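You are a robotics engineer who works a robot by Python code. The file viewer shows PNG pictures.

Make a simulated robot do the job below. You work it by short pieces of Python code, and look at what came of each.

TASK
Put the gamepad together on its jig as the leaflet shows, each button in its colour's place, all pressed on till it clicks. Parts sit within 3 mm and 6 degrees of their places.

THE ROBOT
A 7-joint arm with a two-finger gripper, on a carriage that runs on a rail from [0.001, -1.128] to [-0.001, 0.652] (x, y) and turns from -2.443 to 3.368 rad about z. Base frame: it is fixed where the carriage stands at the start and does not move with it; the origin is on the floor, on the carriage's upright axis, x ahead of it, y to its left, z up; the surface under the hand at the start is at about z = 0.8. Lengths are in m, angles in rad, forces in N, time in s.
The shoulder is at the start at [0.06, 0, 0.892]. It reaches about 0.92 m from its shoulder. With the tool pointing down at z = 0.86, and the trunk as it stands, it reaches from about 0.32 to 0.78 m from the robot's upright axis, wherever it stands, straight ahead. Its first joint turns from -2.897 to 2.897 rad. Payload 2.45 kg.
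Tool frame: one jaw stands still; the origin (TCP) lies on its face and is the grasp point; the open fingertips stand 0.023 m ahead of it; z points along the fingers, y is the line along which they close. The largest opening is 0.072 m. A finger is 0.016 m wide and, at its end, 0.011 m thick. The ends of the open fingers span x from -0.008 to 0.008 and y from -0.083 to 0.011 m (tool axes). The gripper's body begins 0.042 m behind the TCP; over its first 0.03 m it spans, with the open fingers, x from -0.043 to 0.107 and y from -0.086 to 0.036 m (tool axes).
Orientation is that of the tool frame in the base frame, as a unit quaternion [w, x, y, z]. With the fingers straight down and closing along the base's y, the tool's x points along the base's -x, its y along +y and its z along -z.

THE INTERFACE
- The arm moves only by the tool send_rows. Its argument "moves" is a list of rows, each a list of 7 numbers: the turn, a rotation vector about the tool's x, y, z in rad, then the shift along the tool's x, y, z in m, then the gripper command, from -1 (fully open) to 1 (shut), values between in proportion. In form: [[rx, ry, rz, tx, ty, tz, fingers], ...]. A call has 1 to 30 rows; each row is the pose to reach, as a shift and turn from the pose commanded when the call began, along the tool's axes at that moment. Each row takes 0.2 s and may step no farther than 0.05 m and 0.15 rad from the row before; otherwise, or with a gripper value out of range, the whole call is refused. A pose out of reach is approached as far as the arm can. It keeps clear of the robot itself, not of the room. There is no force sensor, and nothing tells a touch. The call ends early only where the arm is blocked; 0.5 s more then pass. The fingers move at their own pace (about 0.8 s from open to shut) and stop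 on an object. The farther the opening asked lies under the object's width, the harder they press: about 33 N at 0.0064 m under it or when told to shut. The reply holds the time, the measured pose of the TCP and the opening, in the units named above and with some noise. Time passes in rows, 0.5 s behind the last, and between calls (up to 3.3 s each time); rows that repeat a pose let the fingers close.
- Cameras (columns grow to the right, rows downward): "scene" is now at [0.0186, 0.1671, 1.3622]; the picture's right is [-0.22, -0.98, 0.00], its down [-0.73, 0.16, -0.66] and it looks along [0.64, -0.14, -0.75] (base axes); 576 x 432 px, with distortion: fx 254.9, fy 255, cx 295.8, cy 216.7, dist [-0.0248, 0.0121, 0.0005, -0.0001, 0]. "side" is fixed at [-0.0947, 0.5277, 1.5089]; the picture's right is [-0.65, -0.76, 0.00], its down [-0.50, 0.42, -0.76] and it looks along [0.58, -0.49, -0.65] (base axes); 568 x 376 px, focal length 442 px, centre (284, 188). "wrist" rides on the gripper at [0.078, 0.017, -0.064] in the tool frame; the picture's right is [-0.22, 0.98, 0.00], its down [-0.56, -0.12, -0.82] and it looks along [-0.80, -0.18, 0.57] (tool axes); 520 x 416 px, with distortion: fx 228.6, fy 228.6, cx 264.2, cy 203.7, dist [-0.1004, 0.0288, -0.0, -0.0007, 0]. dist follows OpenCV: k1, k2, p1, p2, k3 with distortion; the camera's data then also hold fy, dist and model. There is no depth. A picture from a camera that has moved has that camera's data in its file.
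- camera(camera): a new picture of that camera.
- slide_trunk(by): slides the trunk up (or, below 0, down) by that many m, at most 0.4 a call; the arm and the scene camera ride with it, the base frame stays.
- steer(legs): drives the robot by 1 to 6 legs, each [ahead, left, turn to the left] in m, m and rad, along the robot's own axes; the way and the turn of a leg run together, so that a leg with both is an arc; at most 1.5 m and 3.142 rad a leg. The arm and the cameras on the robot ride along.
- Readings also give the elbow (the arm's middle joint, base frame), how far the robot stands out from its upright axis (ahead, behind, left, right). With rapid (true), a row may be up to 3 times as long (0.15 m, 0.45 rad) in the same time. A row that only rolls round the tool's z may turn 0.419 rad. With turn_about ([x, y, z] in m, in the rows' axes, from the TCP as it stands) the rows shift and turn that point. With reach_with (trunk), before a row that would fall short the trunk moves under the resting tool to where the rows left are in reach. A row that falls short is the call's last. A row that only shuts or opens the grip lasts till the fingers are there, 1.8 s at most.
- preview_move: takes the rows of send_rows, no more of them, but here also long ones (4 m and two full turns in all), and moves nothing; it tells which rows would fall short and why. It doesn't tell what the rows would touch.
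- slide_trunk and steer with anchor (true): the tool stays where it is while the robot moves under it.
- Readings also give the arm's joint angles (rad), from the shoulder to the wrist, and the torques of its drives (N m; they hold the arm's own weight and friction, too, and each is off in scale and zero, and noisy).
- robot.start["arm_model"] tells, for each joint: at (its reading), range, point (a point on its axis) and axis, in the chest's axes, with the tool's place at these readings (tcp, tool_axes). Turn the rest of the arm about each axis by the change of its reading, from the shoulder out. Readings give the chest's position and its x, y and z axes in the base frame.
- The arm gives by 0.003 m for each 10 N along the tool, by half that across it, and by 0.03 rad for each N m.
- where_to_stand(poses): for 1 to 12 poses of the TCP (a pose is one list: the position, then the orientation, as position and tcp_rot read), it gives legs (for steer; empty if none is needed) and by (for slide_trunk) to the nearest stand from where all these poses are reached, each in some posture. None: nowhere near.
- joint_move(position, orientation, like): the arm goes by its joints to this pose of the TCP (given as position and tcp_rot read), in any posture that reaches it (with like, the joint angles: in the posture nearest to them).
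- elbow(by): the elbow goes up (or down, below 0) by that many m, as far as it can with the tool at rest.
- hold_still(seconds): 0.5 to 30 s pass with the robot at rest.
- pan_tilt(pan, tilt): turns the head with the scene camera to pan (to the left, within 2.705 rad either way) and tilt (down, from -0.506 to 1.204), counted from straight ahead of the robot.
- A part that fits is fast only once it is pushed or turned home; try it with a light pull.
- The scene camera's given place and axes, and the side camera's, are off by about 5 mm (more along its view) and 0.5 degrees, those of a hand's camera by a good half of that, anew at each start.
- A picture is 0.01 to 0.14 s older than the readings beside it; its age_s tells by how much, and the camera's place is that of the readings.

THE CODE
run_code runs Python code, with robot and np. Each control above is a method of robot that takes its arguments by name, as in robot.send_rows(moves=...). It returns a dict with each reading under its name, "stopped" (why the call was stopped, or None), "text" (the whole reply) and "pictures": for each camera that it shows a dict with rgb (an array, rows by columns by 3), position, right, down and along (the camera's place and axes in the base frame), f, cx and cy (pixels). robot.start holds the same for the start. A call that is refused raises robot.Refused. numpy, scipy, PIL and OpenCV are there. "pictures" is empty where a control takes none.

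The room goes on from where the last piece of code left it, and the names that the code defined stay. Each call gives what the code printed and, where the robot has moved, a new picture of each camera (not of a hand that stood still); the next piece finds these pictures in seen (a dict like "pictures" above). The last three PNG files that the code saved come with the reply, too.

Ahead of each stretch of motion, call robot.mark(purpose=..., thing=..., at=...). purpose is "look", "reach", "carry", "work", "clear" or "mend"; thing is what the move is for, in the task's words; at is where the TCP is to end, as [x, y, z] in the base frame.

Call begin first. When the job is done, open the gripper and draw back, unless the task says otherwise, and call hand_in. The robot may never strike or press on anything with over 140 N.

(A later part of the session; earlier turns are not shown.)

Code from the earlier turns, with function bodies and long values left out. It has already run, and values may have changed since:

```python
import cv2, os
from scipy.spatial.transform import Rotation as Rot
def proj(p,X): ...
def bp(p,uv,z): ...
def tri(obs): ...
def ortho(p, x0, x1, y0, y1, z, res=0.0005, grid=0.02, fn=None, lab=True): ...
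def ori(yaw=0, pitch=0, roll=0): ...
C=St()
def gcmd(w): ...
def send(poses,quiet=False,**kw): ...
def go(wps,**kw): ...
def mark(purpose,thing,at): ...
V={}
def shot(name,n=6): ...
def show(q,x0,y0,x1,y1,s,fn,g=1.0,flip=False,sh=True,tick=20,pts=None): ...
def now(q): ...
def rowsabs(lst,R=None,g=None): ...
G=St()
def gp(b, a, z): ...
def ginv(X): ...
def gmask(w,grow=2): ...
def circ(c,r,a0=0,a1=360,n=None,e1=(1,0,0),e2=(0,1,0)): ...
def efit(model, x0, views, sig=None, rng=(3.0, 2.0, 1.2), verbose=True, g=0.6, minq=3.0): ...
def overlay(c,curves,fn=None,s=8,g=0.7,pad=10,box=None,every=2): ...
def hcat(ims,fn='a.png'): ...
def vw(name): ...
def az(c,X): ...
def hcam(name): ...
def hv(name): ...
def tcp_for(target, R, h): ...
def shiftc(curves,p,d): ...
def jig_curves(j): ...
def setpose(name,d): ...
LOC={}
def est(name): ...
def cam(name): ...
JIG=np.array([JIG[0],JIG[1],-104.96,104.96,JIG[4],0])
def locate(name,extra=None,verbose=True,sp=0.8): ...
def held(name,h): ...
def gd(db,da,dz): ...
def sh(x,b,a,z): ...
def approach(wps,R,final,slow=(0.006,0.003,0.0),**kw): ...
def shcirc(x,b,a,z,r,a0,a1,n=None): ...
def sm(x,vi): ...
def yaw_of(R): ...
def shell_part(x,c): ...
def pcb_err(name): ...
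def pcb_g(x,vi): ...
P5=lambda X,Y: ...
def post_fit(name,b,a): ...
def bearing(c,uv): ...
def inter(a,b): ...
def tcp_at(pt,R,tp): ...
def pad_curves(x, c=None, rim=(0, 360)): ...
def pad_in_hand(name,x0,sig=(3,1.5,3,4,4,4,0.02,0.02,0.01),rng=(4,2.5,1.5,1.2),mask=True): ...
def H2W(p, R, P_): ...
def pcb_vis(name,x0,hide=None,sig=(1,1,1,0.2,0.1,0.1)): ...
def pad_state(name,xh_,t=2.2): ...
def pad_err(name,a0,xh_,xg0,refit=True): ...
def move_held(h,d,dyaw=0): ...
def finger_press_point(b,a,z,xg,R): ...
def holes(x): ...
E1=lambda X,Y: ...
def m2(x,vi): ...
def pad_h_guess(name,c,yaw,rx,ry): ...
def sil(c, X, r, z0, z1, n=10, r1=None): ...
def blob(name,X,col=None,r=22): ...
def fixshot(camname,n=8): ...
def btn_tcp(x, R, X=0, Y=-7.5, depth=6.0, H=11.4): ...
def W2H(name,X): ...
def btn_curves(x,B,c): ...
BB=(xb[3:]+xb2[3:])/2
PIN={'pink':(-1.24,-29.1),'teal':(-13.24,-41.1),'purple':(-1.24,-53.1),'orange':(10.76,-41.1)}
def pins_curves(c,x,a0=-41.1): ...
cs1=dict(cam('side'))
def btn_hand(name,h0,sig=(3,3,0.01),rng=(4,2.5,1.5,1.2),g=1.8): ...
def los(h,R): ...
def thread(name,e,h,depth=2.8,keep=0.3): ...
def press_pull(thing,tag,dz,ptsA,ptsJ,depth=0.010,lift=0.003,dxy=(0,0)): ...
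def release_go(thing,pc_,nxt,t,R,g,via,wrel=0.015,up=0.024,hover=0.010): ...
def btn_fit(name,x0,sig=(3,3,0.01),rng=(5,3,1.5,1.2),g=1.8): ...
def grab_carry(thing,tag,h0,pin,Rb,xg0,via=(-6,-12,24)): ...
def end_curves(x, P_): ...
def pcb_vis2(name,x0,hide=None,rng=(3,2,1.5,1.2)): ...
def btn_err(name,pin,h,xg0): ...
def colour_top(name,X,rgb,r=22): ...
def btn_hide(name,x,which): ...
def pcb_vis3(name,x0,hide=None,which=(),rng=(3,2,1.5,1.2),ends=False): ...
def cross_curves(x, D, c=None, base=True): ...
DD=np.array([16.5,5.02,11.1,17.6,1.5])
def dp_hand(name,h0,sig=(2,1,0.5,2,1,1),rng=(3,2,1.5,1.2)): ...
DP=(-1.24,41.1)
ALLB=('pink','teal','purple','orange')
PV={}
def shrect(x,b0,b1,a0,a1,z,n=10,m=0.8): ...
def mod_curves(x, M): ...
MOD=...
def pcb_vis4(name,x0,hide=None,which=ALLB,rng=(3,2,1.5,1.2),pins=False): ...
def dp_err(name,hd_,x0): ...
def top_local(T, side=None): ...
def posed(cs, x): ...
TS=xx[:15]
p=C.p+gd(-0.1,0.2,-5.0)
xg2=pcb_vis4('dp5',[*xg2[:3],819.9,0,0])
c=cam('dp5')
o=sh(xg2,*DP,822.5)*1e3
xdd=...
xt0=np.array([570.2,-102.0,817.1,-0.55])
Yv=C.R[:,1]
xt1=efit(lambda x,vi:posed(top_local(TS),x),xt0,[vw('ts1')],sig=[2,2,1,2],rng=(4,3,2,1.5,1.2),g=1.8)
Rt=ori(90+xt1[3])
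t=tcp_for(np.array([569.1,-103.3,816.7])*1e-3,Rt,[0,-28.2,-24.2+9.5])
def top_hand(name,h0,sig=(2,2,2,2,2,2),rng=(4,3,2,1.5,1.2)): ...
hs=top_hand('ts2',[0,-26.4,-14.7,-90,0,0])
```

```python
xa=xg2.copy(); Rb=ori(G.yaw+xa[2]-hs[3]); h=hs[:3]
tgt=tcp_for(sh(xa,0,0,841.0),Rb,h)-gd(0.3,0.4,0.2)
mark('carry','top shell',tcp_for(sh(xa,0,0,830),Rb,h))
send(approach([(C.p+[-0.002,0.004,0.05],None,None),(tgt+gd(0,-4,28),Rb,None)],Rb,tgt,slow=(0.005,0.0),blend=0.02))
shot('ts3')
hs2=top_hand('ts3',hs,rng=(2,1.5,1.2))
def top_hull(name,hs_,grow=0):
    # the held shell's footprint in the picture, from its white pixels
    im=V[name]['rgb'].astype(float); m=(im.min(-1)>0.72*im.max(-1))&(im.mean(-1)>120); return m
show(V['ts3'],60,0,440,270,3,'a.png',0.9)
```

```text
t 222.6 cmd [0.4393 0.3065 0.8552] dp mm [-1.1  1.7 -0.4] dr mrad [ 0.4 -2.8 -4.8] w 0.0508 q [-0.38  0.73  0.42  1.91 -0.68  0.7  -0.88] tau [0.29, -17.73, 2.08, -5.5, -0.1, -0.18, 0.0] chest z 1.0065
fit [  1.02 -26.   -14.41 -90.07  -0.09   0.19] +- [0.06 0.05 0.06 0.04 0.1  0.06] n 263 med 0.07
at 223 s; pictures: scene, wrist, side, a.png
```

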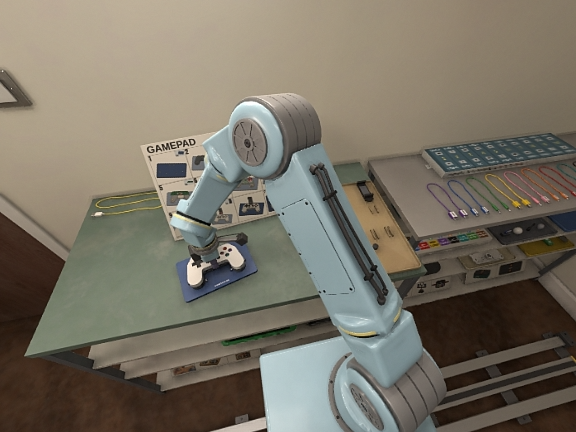

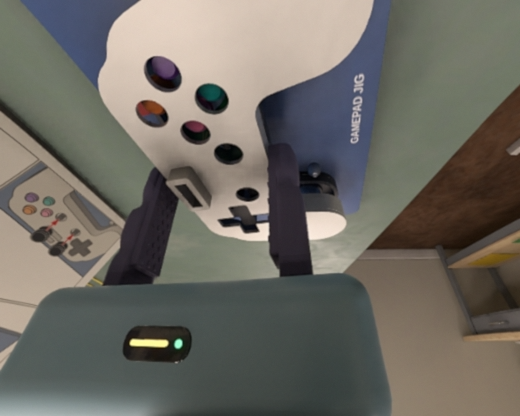

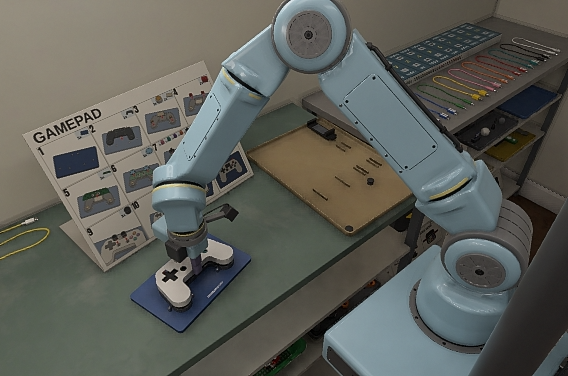

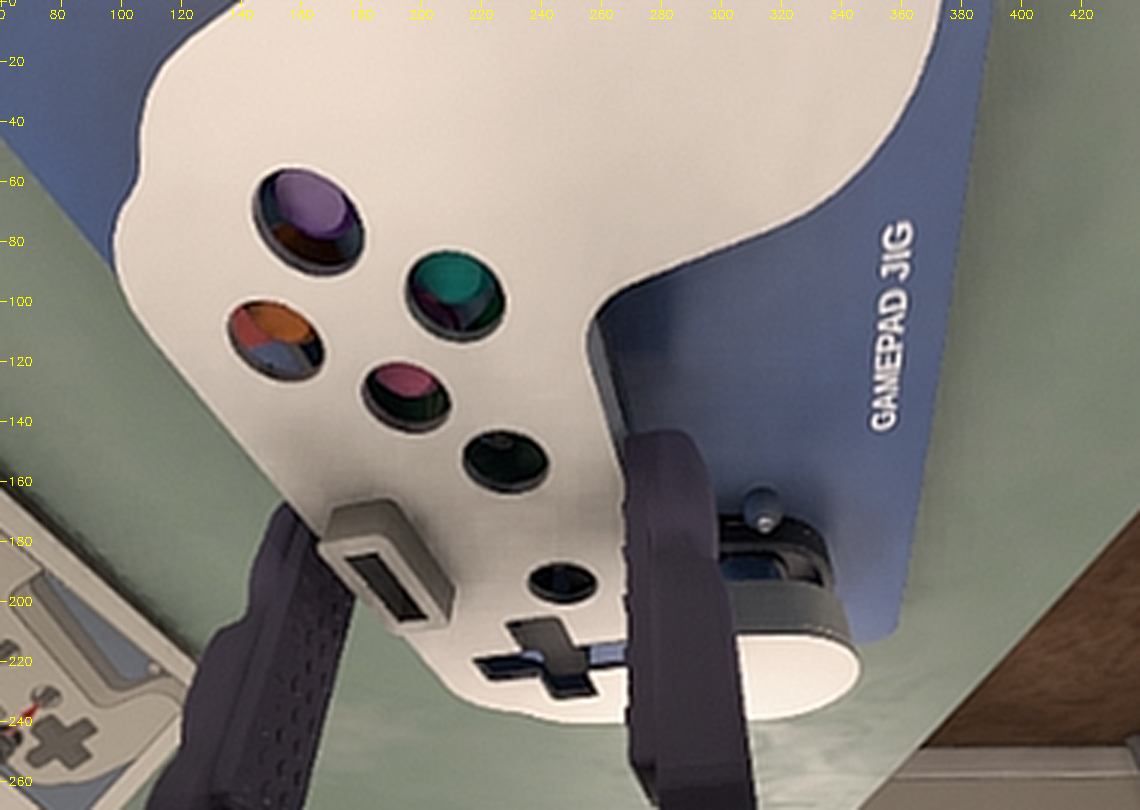

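```python
def shell_masks(name,hs_):
    hc=hcam(name); im=V['ts2']['rgb'].astype(float)
    # outline of the held shell from the picture at the hover (white against the jig and table)
    im=V['ts3']['rgb'].astype(float); w=((im.min(-1)>0.68*im.max(-1))&(im[...,0]>im[...,1]+4)&(im.mean(-1)>135)).astype(np.uint8)
    n,lab=cv2.connectedComponents(w); m=np.isin(lab,[lab[30,250],lab[225,325]]).astype(np.uint8)
    cn,_=cv2.findContours(m,cv2.RETR_EXTERNAL,cv2.CHAIN_APPROX_NONE); m=np.zeros_like(m); cv2.drawContours(m,cn,-1,1,-1)
    cv2.fillPoly(m,[np.array([(295,190),(335,195),(348,222),(295,240)])],1)
    m=cv2.dilate(m,np.ones((7,7)))
    holes=np.zeros_like(m)
    for k in range(4):
        top=posed(top_local(TS),hs_)[k]; a=np.zeros_like(m); b=np.zeros_like(m)
        cv2.fillConvexPoly(a,np.round(proj(hc,top)).astype(np.int32),1); cv2.fillConvexPoly(b,np.round(proj(hc,top-[0,0,0.002])).astype(np.int32),1)
        holes|=cv2.erode(a&b,np.ones((5,5)))
    return (m>0)&(holes==0)|gmask(V[name]['w'],2)
def btn_tops(x,c,z=834.8):
    cs=[]
    for k in ALLB:
        X=sh(x,*PIN[k],z); cs.append(circ(X,BB[4]*1e-3,0,350,30))
    return cs
def locate_top(name,hs_,xa):
    LOC.pop(name,None); p=est(name)[0]; m=shell_masks(name,hs_); c=cam(name)
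    x=efit(lambda x,vi:shiftc(jig_curves(JIG)+btn_tops(xa+np.r_[x[6:9],0,0,0],c,834.8+x[9]),p,x[:6]),np.zeros(10),[(c,m)],sig=[1.2,1.2,1.2,2,2,2,0.3,0.3,0.2,0.2],rng=(3,2,1.5,1.2),g=1.0,minq=2.0)
    setpose(name,x[:6]); xa2=xa+np.r_[x[6:9],0,0,0]
    p,R=est(name); e=ginv(held(name,hs_[:3]))-ginv(sh(xa2,0,0,830.0)); ey=yaw_of(R)+hs_[3]-G.yaw-xa2[2]
    nz=H2W(0,R,Rot.from_euler('xy',hs_[4:6],degrees=True).apply([0,0,1])); ng=ginv(gp(0,0,0)+nz*1e-3)
    print('shell - place',np.round(e,2),'yaw',round(ey,2),'tilt (b,a) deg',np.round(np.degrees(ng[:2]),2),'cmd err',np.round(ginv(p)-ginv(V[name]['cp']),2)); return e,ey,xa2
e,ey,xa2=locate_top('ts3',hs2,xa)
overlay(cam('ts3'),btn_tops(xa2,None),'a.png',s=10,pad=15,every=1)
```

```text
fit [-0.01  0.46 -0.17 -0.79 -0.51 -0.62  0.1  -0.03 -0.05  0.04] +- [0.18 0.3  0.17 1.89 1.81 1.41 0.19 0.29 0.16 0.18] n 97 med 0.21
shell - place [-1.21  0.61 10.4 ] yaw -0.17 tilt (b,a) deg [-0.22  0.29] cmd err [-0.82  1.12 -0.48]
at 223 s; pictures: a.png
```

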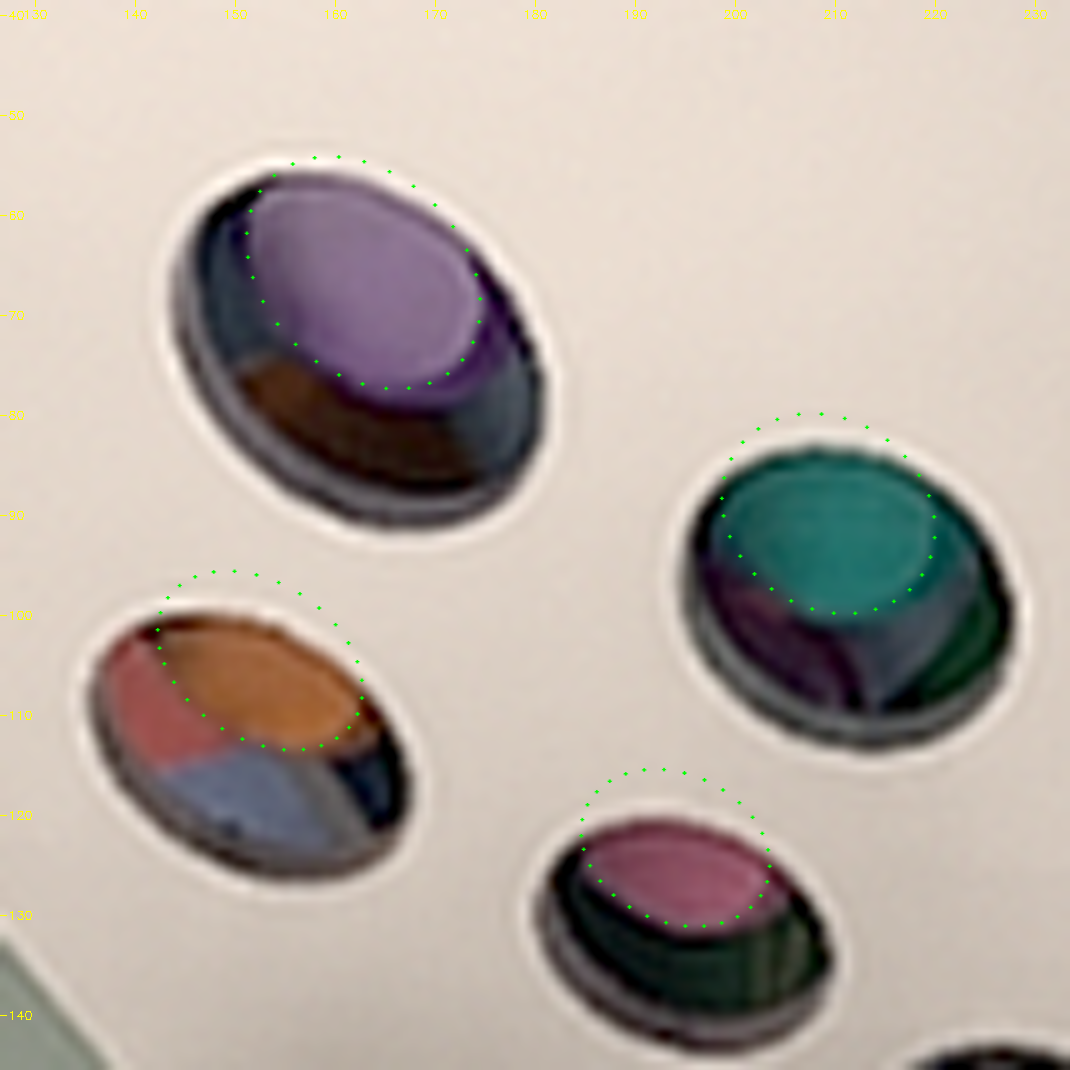

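```python
h=hs2[:3]
send([(*move_held(h,(0.55,-0.25,-3.0),0.1),C.g)])
shot('ts4')
e,ey,xa2=locate_top('ts4',hs2,xa)
overlay(cam('ts4'),btn_tops(xa2,None),'a.png',s=8,pad=15,every=1)
```

```text
t 223.1 cmd [0.4399 0.3064 0.8522] dp mm [-1.1  0.7  0.6] dr mrad [ 0.4 -2.8 -6.6] w 0.0508 q [-0.38  0.74  0.41  1.91 -0.68  0.69 -0.88] tau [0.69, -17.45, 1.95, -5.59, -0.11, -0.17, -0.07] chest z 1.0065
fit [ 0.07  0.59 -0.31 -1.35 -0.79 -0.96  0.04 -0.03 -0.05 -0.02] +- [0.18 0.29 0.16 1.83 1.77 1.41 0.18 0.29 0.15 0.16] n 123 med 0.16
shell - place [-0.13  0.03  7.64] yaw -0.14 tilt (b,a) deg [-0.21  0.34] cmd err [-0.35  0.83 -0.25]
at 223 s; pictures: scene, wrist, side, a.png
```

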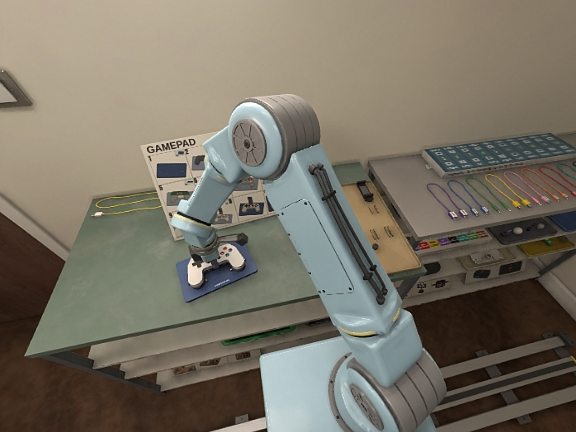

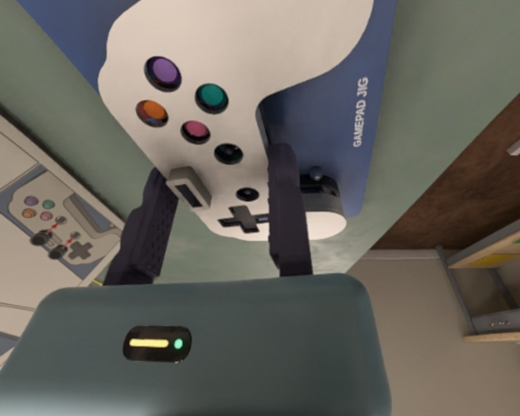

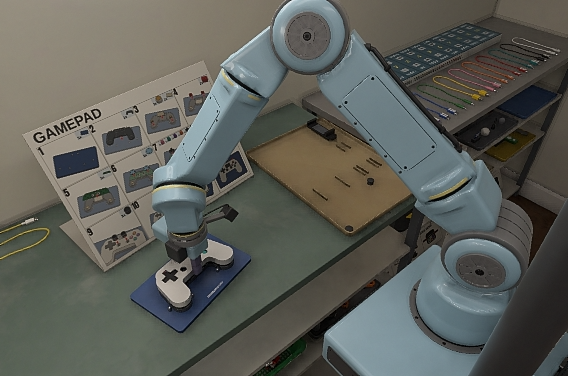

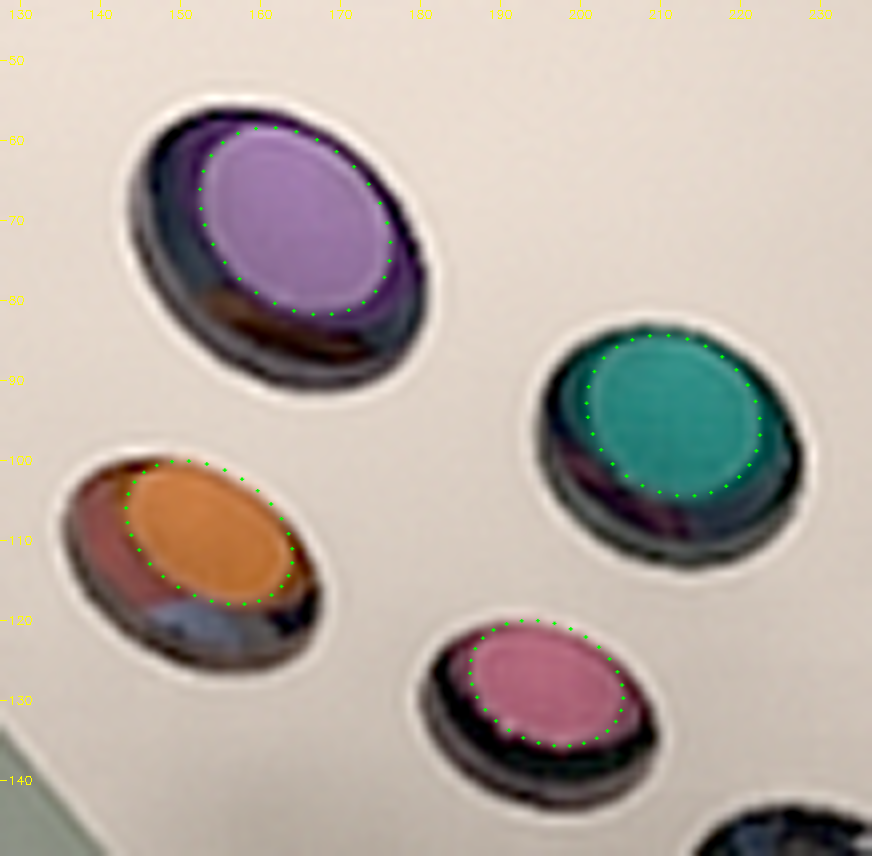

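```python
send([(*move_held(h,(-0.15,0.1,dz),0.1),C.g) for dz in(-1.5,-3.5,-6.3)])
shot('ts5')
hs3=efit(lambda x,vi:posed(top_local(TS)[4:6]+top_local(TS)[18:],x),hs2,[hv('ts5')],sig=[1]*6,rng=(2,1.5,1.2),g=1.8)
e,ey,xa2=locate_top('ts5',hs2,xa)
show(V['ts5'],60,0,440,270,3,'a.png',0.9)
```

```text
t 224.0 cmd [0.4397 0.3064 0.8459] dp mm [-0.9 -0.3 -0.4] dr mrad [ 1.6 -1.2  1.7] w 0.0508 q [-0.39  0.75  0.41  1.91 -0.69  0.68 -0.88] tau [0.67, -17.86, 2.11, -5.12, 0.01, -0.09, -0.14] chest z 1.0065
fit [  1.   -26.03 -14.41 -90.06  -0.04   0.2 ] +- [0.13 0.06 0.09 0.06 0.13 0.09] n 130 med 0.06
fit [-0.2   0.49  0.26 -0.45 -0.48 -0.71  0.1  -0.03 -0.03  0.01] +- [0.17 0.29 0.13 1.71 1.74 1.32 0.18 0.29 0.15 0.16] n 108 med 0.07
shell - place [-0.32  0.38  1.91] yaw 0.26 tilt (b,a) deg [-0.15  0.25] cmd err [-0.31  0.92  0.36]
at 224 s; pictures: scene, wrist, side, a.png
```

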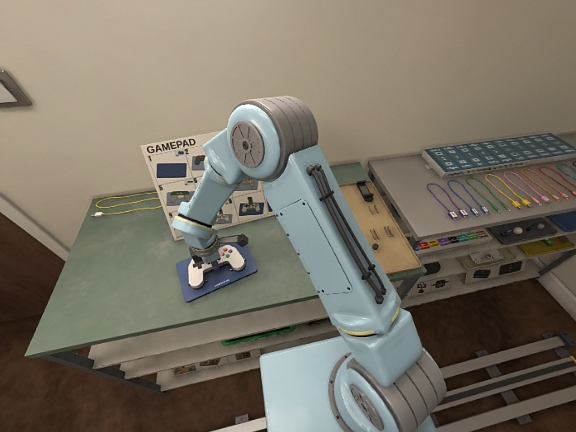

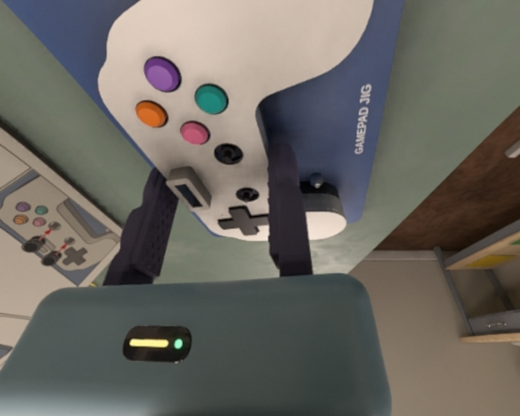

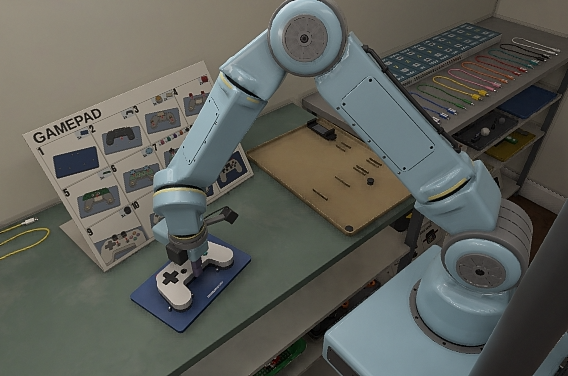

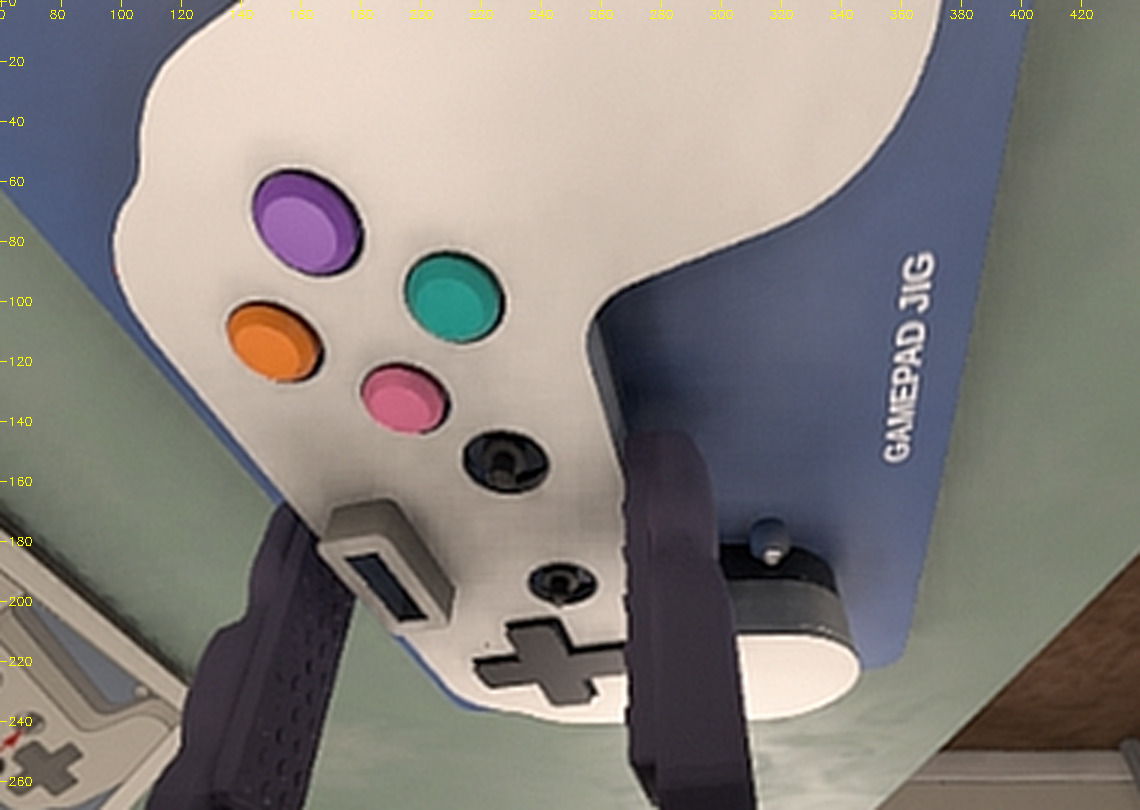

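```python
ptsA=[sh(xa2,*PIN[k],834.8) for k in ALLB]+[sh(xa2,-1.24+5,41.1-16,834),sh(xa2,-10.3,-15,836)]
C.R=Rot.from_euler('z',-0.15,degrees=True).as_matrix()@C.R
pc_=press_pull('top shell','ts',-1.9,ptsA,[],depth=0.012,lift=0.002,dxy=(0.2,-0.2))
for n in('tsP','tsL'):
    hs3=efit(lambda x,vi:posed(top_local(TS)[4:6]+top_local(TS)[18:],x),hs2,[hv(n)],sig=[2]*6,rng=(4,3,2,1.5,1.2),g=1.8)
    e,ey,_=locate_top(n,hs3,xa2)
hcat([show(V[k],120,40,380,250,3,None,0.8) for k in('tsP','tsL')],'a.png')
```

```text
t 225.0 cmd [0.44   0.3063 0.832 ] dp mm [-0.4  1.4 11.8] dr mrad [  6.2 -14.9   4.3] w 0.0508 q [-0.39  0.75  0.4   1.92 -0.69  0.65 -0.86] tau [0.27, -7.83, -1.15, -1.56, -0.15, -0.58, -0.08] chest z 1.0068
fit [ 0.93 -0.25  0.29  0.19 -0.14 -1.19] +- [0.27 0.75 0.11 1.4  1.89 1.18] n 71 med 0.10
tsP tcp in G [-26.34  -1.71 843.96] err to cmd [-0.5   0.71 11.93] rot [  5.7 -15.    4.2]
t 225.9 cmd [0.44   0.3063 0.846 ] dp mm [0.7 0.3 0.1] dr mrad [-3.2  2.4  4.3] w 0.0508 q [-0.38  0.75  0.41  1.91 -0.69  0.68 -0.89] tau [2.16, -19.1, 1.96, -6.8, -0.18, -0.25, -0.1] chest z 1.0063
fit [ 0.25  0.26 -0.04  0.38  0.01  0.23] +- [0.27 0.76 0.11 1.39 1.9  1.15] n 70 med 0.09
tsL tcp in G [-25.56  -2.21 845.59] err to cmd [ 0.27  0.22 -0.44] rot [-1.7  2.1  4.9]
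hand rose [ 0.88 -0.27  1.63]
part point [193. 141.] moved [ 0.14 -0.01] if left behind [ 2.61 -1.41]
part point [209. 107.] moved [0.04 0.02] if left behind [ 2.94 -1.56]
part point [159.  82.] moved [ 32.38 -26.3 ] if left behind [ 3.81 -1.07]
part point [148. 121.] moved [-1.38 -1.03] if left behind [ 3.14 -1.03]
part point [228. 213.] moved [-0.01 -0.01] if left behind [ 1.36 -1.13]
part point [227. 164.] moved [0.19 0.1 ] if left behind [ 2.11 -1.74]
fit [  0.97 -26.14 -13.97 -90.03   0.94   0.16] +- [0.13 0.06 0.09 0.06 0.13 0.09] n 126 med 0.07
fit [ 0.92 -0.15  0.29  0.15  0.1  -1.28 -0.06  0.03  0.01 -0.01] +- [0.16 0.29 0.12 1.61 1.69 1.25 0.19 0.29 0.15 0.16] n 100 med 0.08
shell - place [0.1  0.04 0.4 ] yaw 0.33 tilt (b,a) deg [0.04 0.07] cmd err [-0.49  0.8  11.93]
fit [  0.95 -26.1  -13.91 -90.02   1.04   0.15] +- [0.13 0.06 0.09 0.06 0.13 0.09] n 125 med 0.07
fit [-0.03  0.29 -0.22  0.46 -2.67  0.51  0.72 -0.02  0.12  0.28] +- [0.17 0.3  0.13 1.71 1.76 1.3  0.19 0.29 0.16 0.17] n 99 med 0.14
shell - place [-0.43 -0.43  1.5 ] yaw 0.3 tilt (b,a) deg [1.04 0.24] cmd err [ 0.01  0.32 -0.62]
at 226 s; pictures: scene, wrist, side, a.png
```

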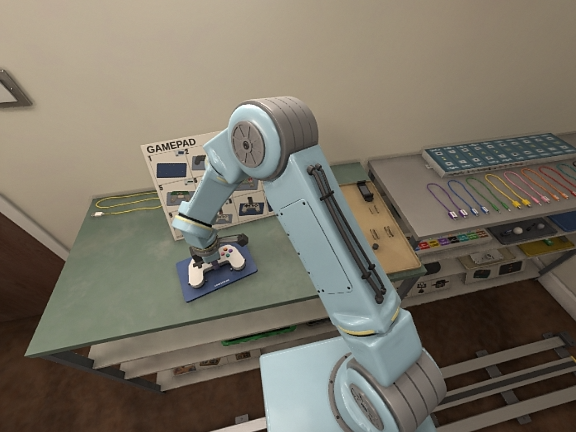

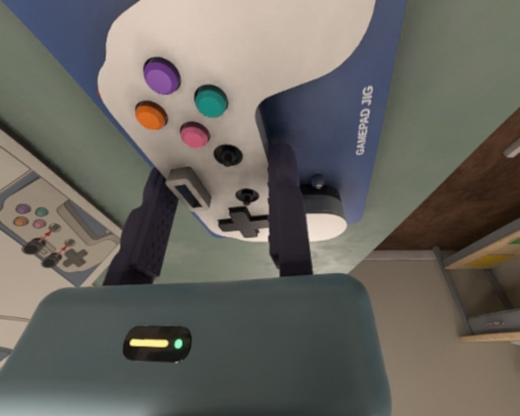

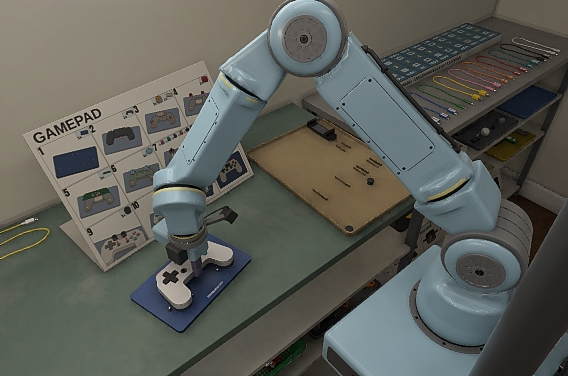

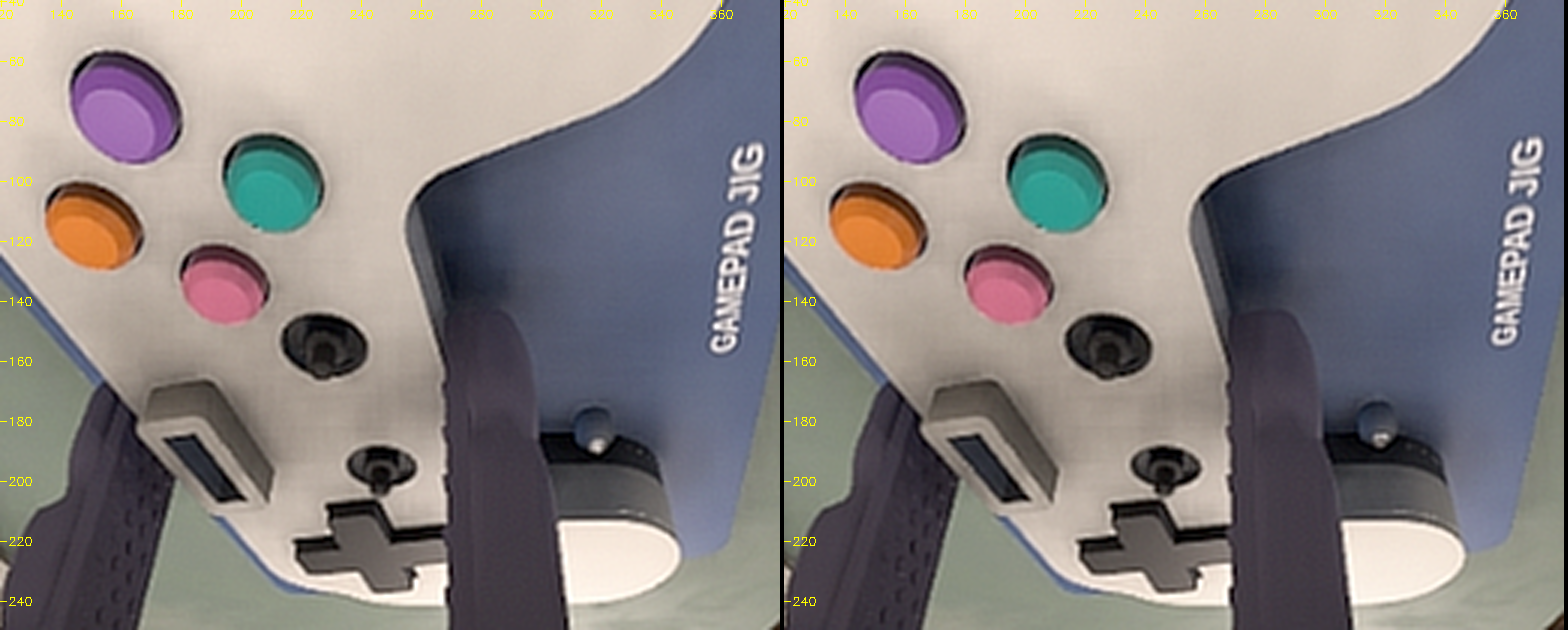

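```python
xa3=xa2.copy()
hcat([show(V['bu2'],180,75,250,145,7,None,0.55,flip=True),show(V['bo3'],340,195,390,245,10,None,0.55,flip=True),show(V['tB1'],455,85,520,150,7,None,0.55,flip=True)],'a.png')
hcat([show(V['bu2'],360,220,410,270,9,None,0.55,flip=True),show(V['pc1'],395,165,455,225,8,None,0.55,flip=True),show(V['mB2'],280,205,340,265,8,None,0.55,flip=True)],'b.png')
hcat([show(V['bt_4'],290,150,375,205,8,None,0.55,flip=True),show(V['pe7'],305,100,425,150,7,None,0.55,flip=True)],'c.png')
```

```text
at 226 s; pictures: a.png, b.png, c.png
```

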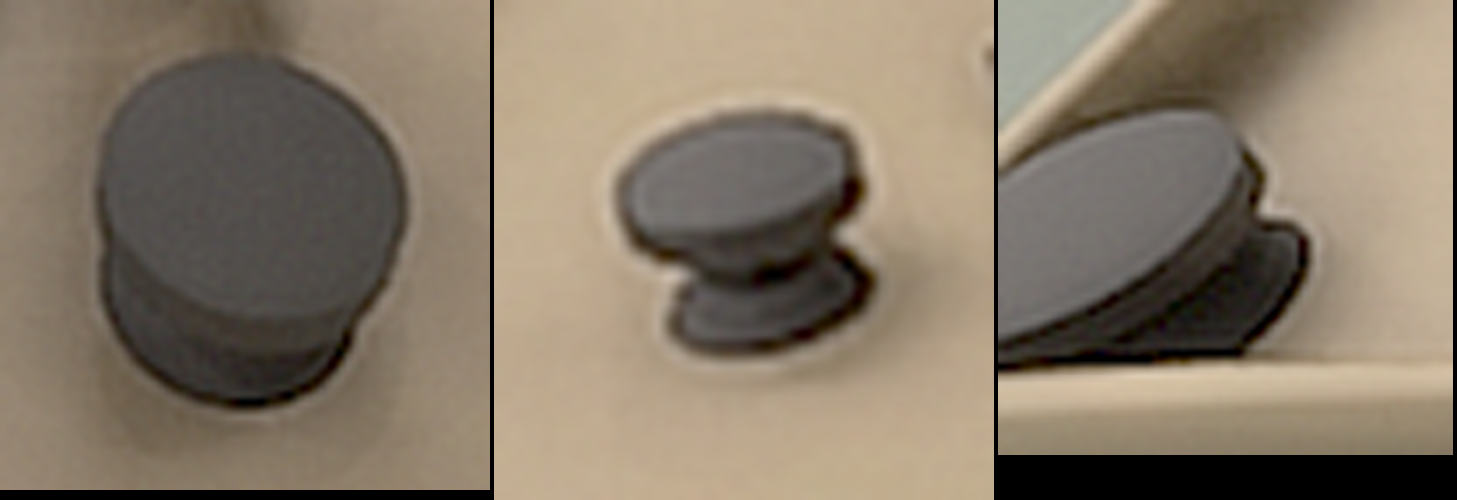

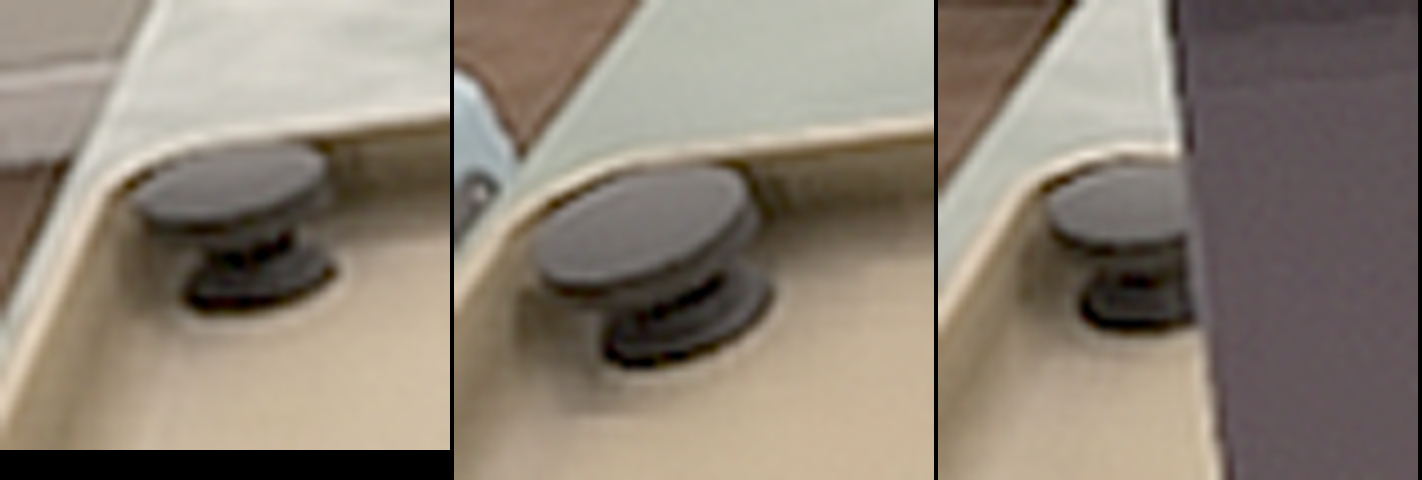

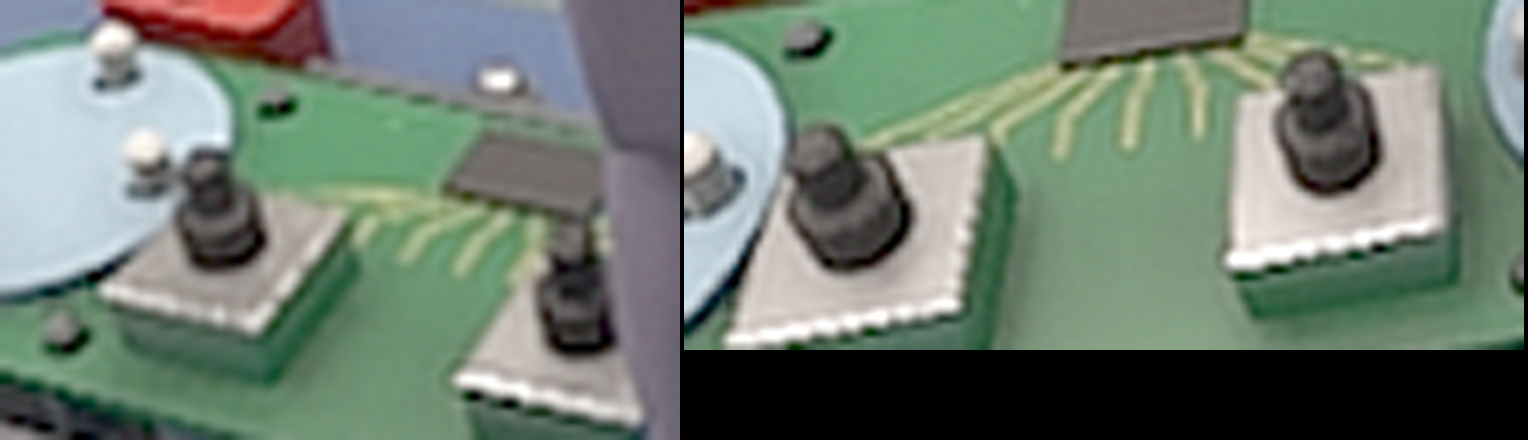

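```python
def cap_curves(x,K,c,low=True):
    # x: centre of the underside; K: top radius, height, rim thickness, skirt radius, skirt thickness
    X=np.array(x[:3])*1e-3; rt,H,tt,rs=np.array(K[:4])*1e-3; an=az(c,X); Z=lambda h:X+[0,0,h]
    cs=[circ(Z(H),rt,0,354,60),circ(Z(0),rs,an-55,an+55,18)]
    if low: cs.append(circ(Z(H-tt),rt,an-50,an+50,16))
    return cs
vs=['bu1','bu2','bu3','bo1','bo2','bo3']
oA=[('bu1',(214,110)),('bu2',(214,116)),('bo1',(360,209.5)),('bo3',(366,227))]
X,r=tri([(cam(n),np.array(uv,float)) for n,uv in oA]); print(X,r)
x0=np.r_[9.5,14,2.5,7.5,np.concatenate([np.r_[bp(cam(n),proj(cam(n),X),0.8171)[:2]*1e3] for n in vs])]
xx=efit(lambda x,vi:cap_curves([*x[4+2*vi:6+2*vi],803.1],x[:4],cam(vs[vi])),x0,[vw(n) for n in vs],sig=[1,2,1,1]+[3]*12,rng=(4,3,2,1.5,1.2),g=2.0,minq=0.7)
KK=xx[:4]
hcat([overlay(cam(n),cap_curves([*xx[4+2*i:6+2*i],803.1],KK,cam(n)),None,s=8,pad=6,every=1,g=0.55) for i,n in enumerate(vs) if n in('bu1','bu3','bo1','bo3')],'a.png')
def stem_curves(x,S,c,s):
    X=sh(x,S[0],s*S[1],820); 
    return sil(c,X,S[2]*1e-3,S[5]*1e-3+0.002,S[3]*1e-3-0.0008,6)+[circ(np.r_[X[:2],S[3]*1e-3],S[6]*1e-3,az(c,X)+110,az(c,X)+250,10)]+sil(c,X,S[4]*1e-3,0.8272,S[5]*1e-3-0.0003,5)+[circ(np.r_[X[:2],0.8268],S[4]*1e-3,az(c,X)-60,az(c,X)+60,10)]
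PV['dp5']=xg2; vs2=['pe7','pe8','bo4','bo5','pe4','bt_4','dp5']
ST=efit(lambda S,vi:stem_curves(PV[vs2[vi]],S,cam(vs2[vi]),1)+stem_curves(PV[vs2[vi]],S,cam(vs2[vi]),-1),[-10.34,15.04,1.9,835.5,3.2,830.5,1.7],[vw(n) for n in vs2],sig=[0.3,0.3,0.5,2,0.5,0.01,0.2],rng=(3,2,1.5,1.2),g=1.8,minq=1)
hcat([overlay(cam(n),stem_curves(PV[n],ST,cam(n),1)+stem_curves(PV[n],ST,cam(n),-1),None,s=8,pad=6,every=1,g=0.55) for n in('pe7','bt_4')],'b.png')
```

```text
[ 0.4124 -0.1763  0.8143] [array([0.37, 0.98]), array([1.07, 1.55]), array([-0.7 ,  0.57]), array([-0.89, -0.93])]
fit [   8.48   14.4     3.38    7.96  412.26 -176.72  411.99 -177.66  412.02 -177.73  410.03 -177.66  407.9  -179.05  409.15 -177.9 ] +- [0.04 0.22 0.15 0.28 0.13 0.15 0.13 0.16 0.13 0.15 0.37 0.19 0.38 0.19 0.41 0.21] n 439 med 0.12
fit [-10.21  15.     2.   835.77   3.28 830.5    1.82] +- [0.03 0.02 0.04 0.15 0.02 0.01 0.08] n 474 med 0.20
at 226 s; pictures: a.png, b.png
```

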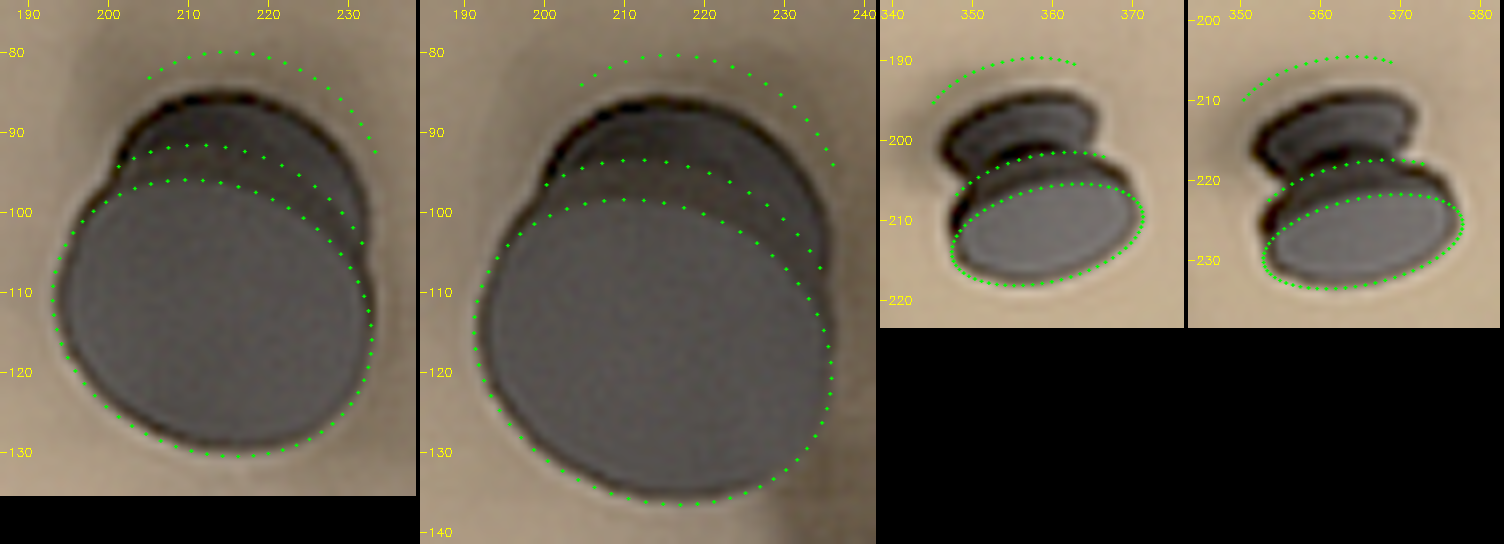

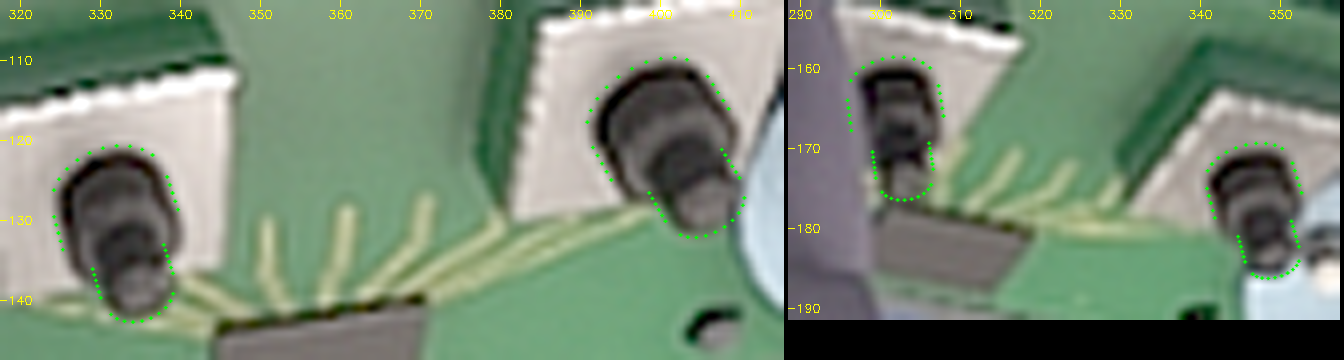

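```python
x0=np.r_[8.7,11.8,3.0,6.8,np.concatenate([np.r_[bp(cam(n),proj(cam(n),np.array([*xx[4+2*i:6+2*i],817.5])*1e-3),0.8149)[:2]*1e3] for i,n in enumerate(vs)])]
xx=efit(lambda x,vi:cap_curves([*x[4+2*vi:6+2*vi],803.1],x[:4],cam(vs[vi])),x0,[vw(n) for n in vs],sig=[1,2,1,1]+[3]*12,rng=(3,2,1.5,1.2),g=1.8,minq=0.7)
KK=xx[:4]
hcat([overlay(cam(n),cap_curves([*xx[4+2*i:6+2*i],803.1],KK,cam(n)),None,s=8,pad=6,every=1,g=0.8) for i,n in enumerate(vs) if n in('bu1','bu3','bo1','bo3')],'a.png')
XB={}
for n,uv in(('bu1',(373.5,239)),('bu2',(384.5,249)),('bu3',(384.5,249)),('tB1',(505,125)),('pc1',(433,201))):
    X0=bp(cam(n),np.array(uv,float),(803.1+KK[1])*1e-3)*1e3
    XB[n]=efit(lambda x,vi:cap_curves([x[0],x[1],803.1],KK,cam(n),low=False)[:1],X0[:2],[vw(n)],rng=(3,2,1.5,1.2),g=1.8,minq=0.7)
hcat([ortho(cam(n),0.31,0.37,-0.05,0.02,0.8149,res=0.00015,grid=0.01) for n in('bu2','tB1','pc1')],'b.png')
hcat([ortho(cam(n),0.31,0.37,-0.05,0.02,0.8149,res=0.00015,grid=0.01) for n in('dp1',)]+[ortho(cs1,0.31,0.37,-0.05,0.02,0.8149,res=0.00015,grid=0.01)],'c.png')
```

```text
fit [   8.76   11.68    3.44    7.89  413.46 -175.19  413.22 -176.12  413.24 -176.18  414.42 -175.87  412.85 -176.98  414.13 -175.76] +- [0.04 0.14 0.14 0.12 0.1  0.11 0.09 0.11 0.1  0.11 0.22 0.14 0.23 0.14 0.24 0.15] n 503 med 0.09
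fit [333.42 -13.57] +- [0.28 0.36] n 46 med 0.27
fit [332.43 -13.1 ] +- [0.29 0.44] n 48 med 0.36
fit [332.8 -12.6] +- [0.32 0.42] n 49 med 0.39
fit [346.07 -15.48] +- [0.55 0.24] n 13 med 0.29
fit [336.74 -16.67] +- [0.33 0.28] n 29 med 0.16
at 226 s; pictures: a.png, b.png, c.png
```

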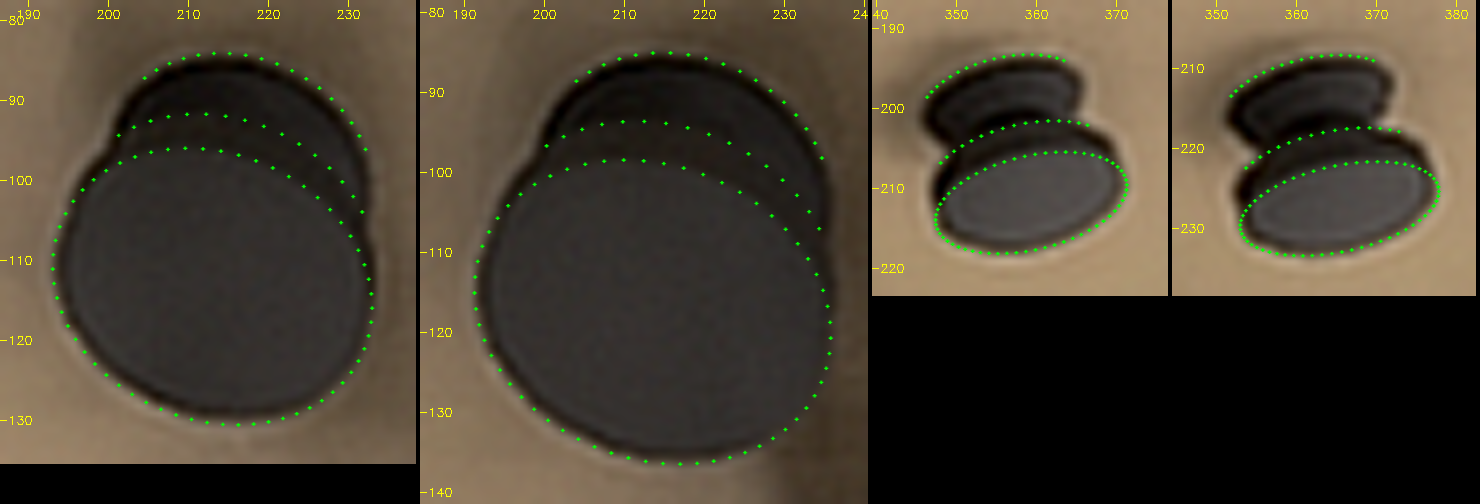

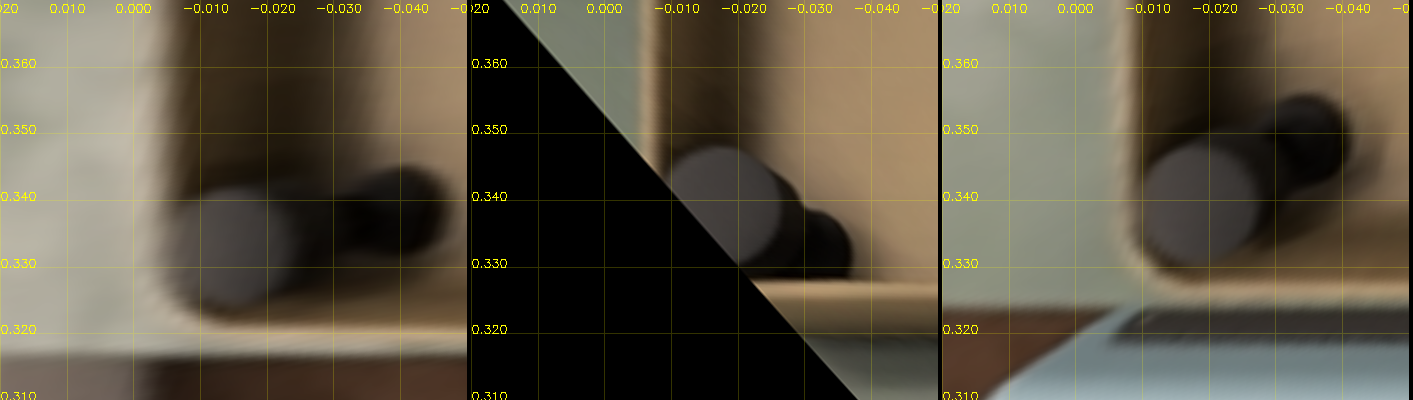

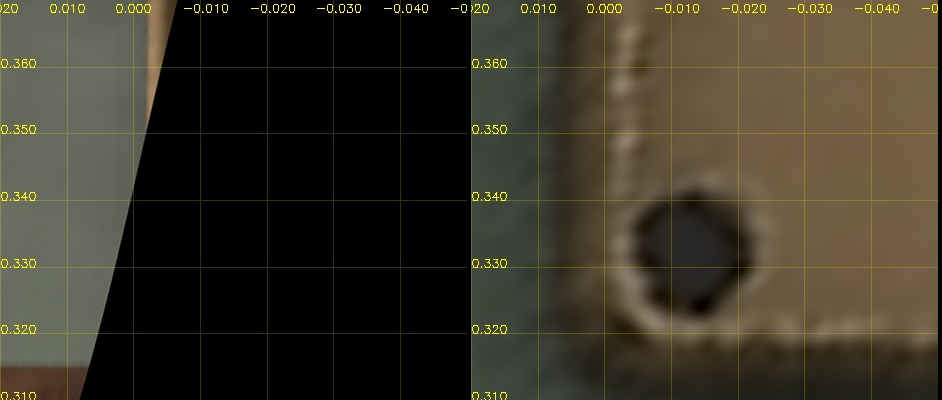

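```python
KK=np.array([8.75,11.75,3.44,7.85])
xcA=np.array([413.4,-176.0,803.1]); Rt=ori(G.yaw)
t=tcp_for((xcA+[0,0,KK[1]])*1e-3,Rt,[0,-11.5,-24.2+5.0])
mark('clear','top shell',pc_+[0,0,0.03])
p=pc_+gd(-0.2,0,0.1)
send(rowsabs([p,[*p,gcmd(0.058)]]),quiet=True)
shot('ts6'); locate('ts6',sp=1.2)
def top_vis(name,x0,hide=None,sig=(1,1,1,1,1,1),rng=(3,2,1.5,1.2)):
    # x: b,a,yaw,z,tilts of the top shell on the jig
    m=gmask(V[name]['w'],1).astype(np.uint8)
    if hide is not None:
        for h_ in hide: cv2.fillConvexPoly(m,cv2.convexHull(np.round(h_).astype(np.int32)),1)
    m=cv2.dilate(m,np.ones((3,3))); c=cam(name)
    def f(x,vi):
        o=gp(x[0],x[1],0)*1e3; L=top_local(TS); cs=posed(L[4:6]+L[18:],[o[0],o[1],x[3],G.yaw+x[2],x[4],x[5]])
        return cs+btn_tops(x,c,x[3]+4.5)
    return efit(f,x0,[(c,m>0)],sig=sig,rng=rng,g=1.8,minq=1.5)
xs=top_vis('ts6',[*xa3[:3],830.3,0,0])
mark('reach','thumb-stick cap',t); Yv=C.R[:,1]
go([(p+Yv*0.0012+[0,0,0.028],None,None),(t+[0.003,0.04,0.042],Rt,gcmd(0.027)),(t+[0,0,0.009],Rt,None)],blend=0.012)
shot('ca1'); now(V['ca1'])
c=cam('ca1')
xk=efit(lambda x,vi:cap_curves([x[0],x[1],803.1],x[2:],c),[*xcA[:2],*KK],[vw('ca1')],sig=[3,3,.3,.3,.3,.3],rng=(6,4,2,1.5,1.2),g=1.8,minq=0.7); print(W2H('ca1',np.array([xk[0],xk[1],803.1])*1e-3))
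overlay(c,cap_curves([xk[0],xk[1],803.1],xk[2:],c),'a.png',s=12,pad=12,every=1,g=0.6)
```

```text
fit [ 0.26  0.21  0.48  0.69  0.11 -0.23] +- [0.26 0.75 0.11 1.37 1.91 1.14] n 69 med 0.08
ts6 tcp in G [-25.99  -2.   844.76] err to cmd [0.04 0.42 0.63] rot [-0.8  3.2  4.6]
fit [  0.34  -1.22  -0.54 830.79  -0.15   0.7 ] +- [0.06 0.06 0.05 0.08 0.11 0.11] n 239 med 0.20
t 230.1 cmd [ 0.4103 -0.1649  0.8431] dp mm [-0.7 -1.7  1.3] dr mrad [1.7 2.3 3.4] w 0.0282 q [ 0.52  0.58  0.1   2.26 -0.27  0.35 -0.63] tau [-0.28, -15.19, -0.84, -3.51, -0.1, -0.14, -0.01] chest z 1.0066
picture reading dp [-1.5 -0.2  0.5] dr [1.5 2.7 5.5]
fit [ 413.63 -176.61    8.69   11.7     3.45    7.8 ] +- [0.23 0.07 0.08 0.24 0.29 0.2 ] n 67 med 0.05
[  0.8109 -12.0543 -40.341 ]
at 230 s; pictures: scene, wrist, side, a.png
```

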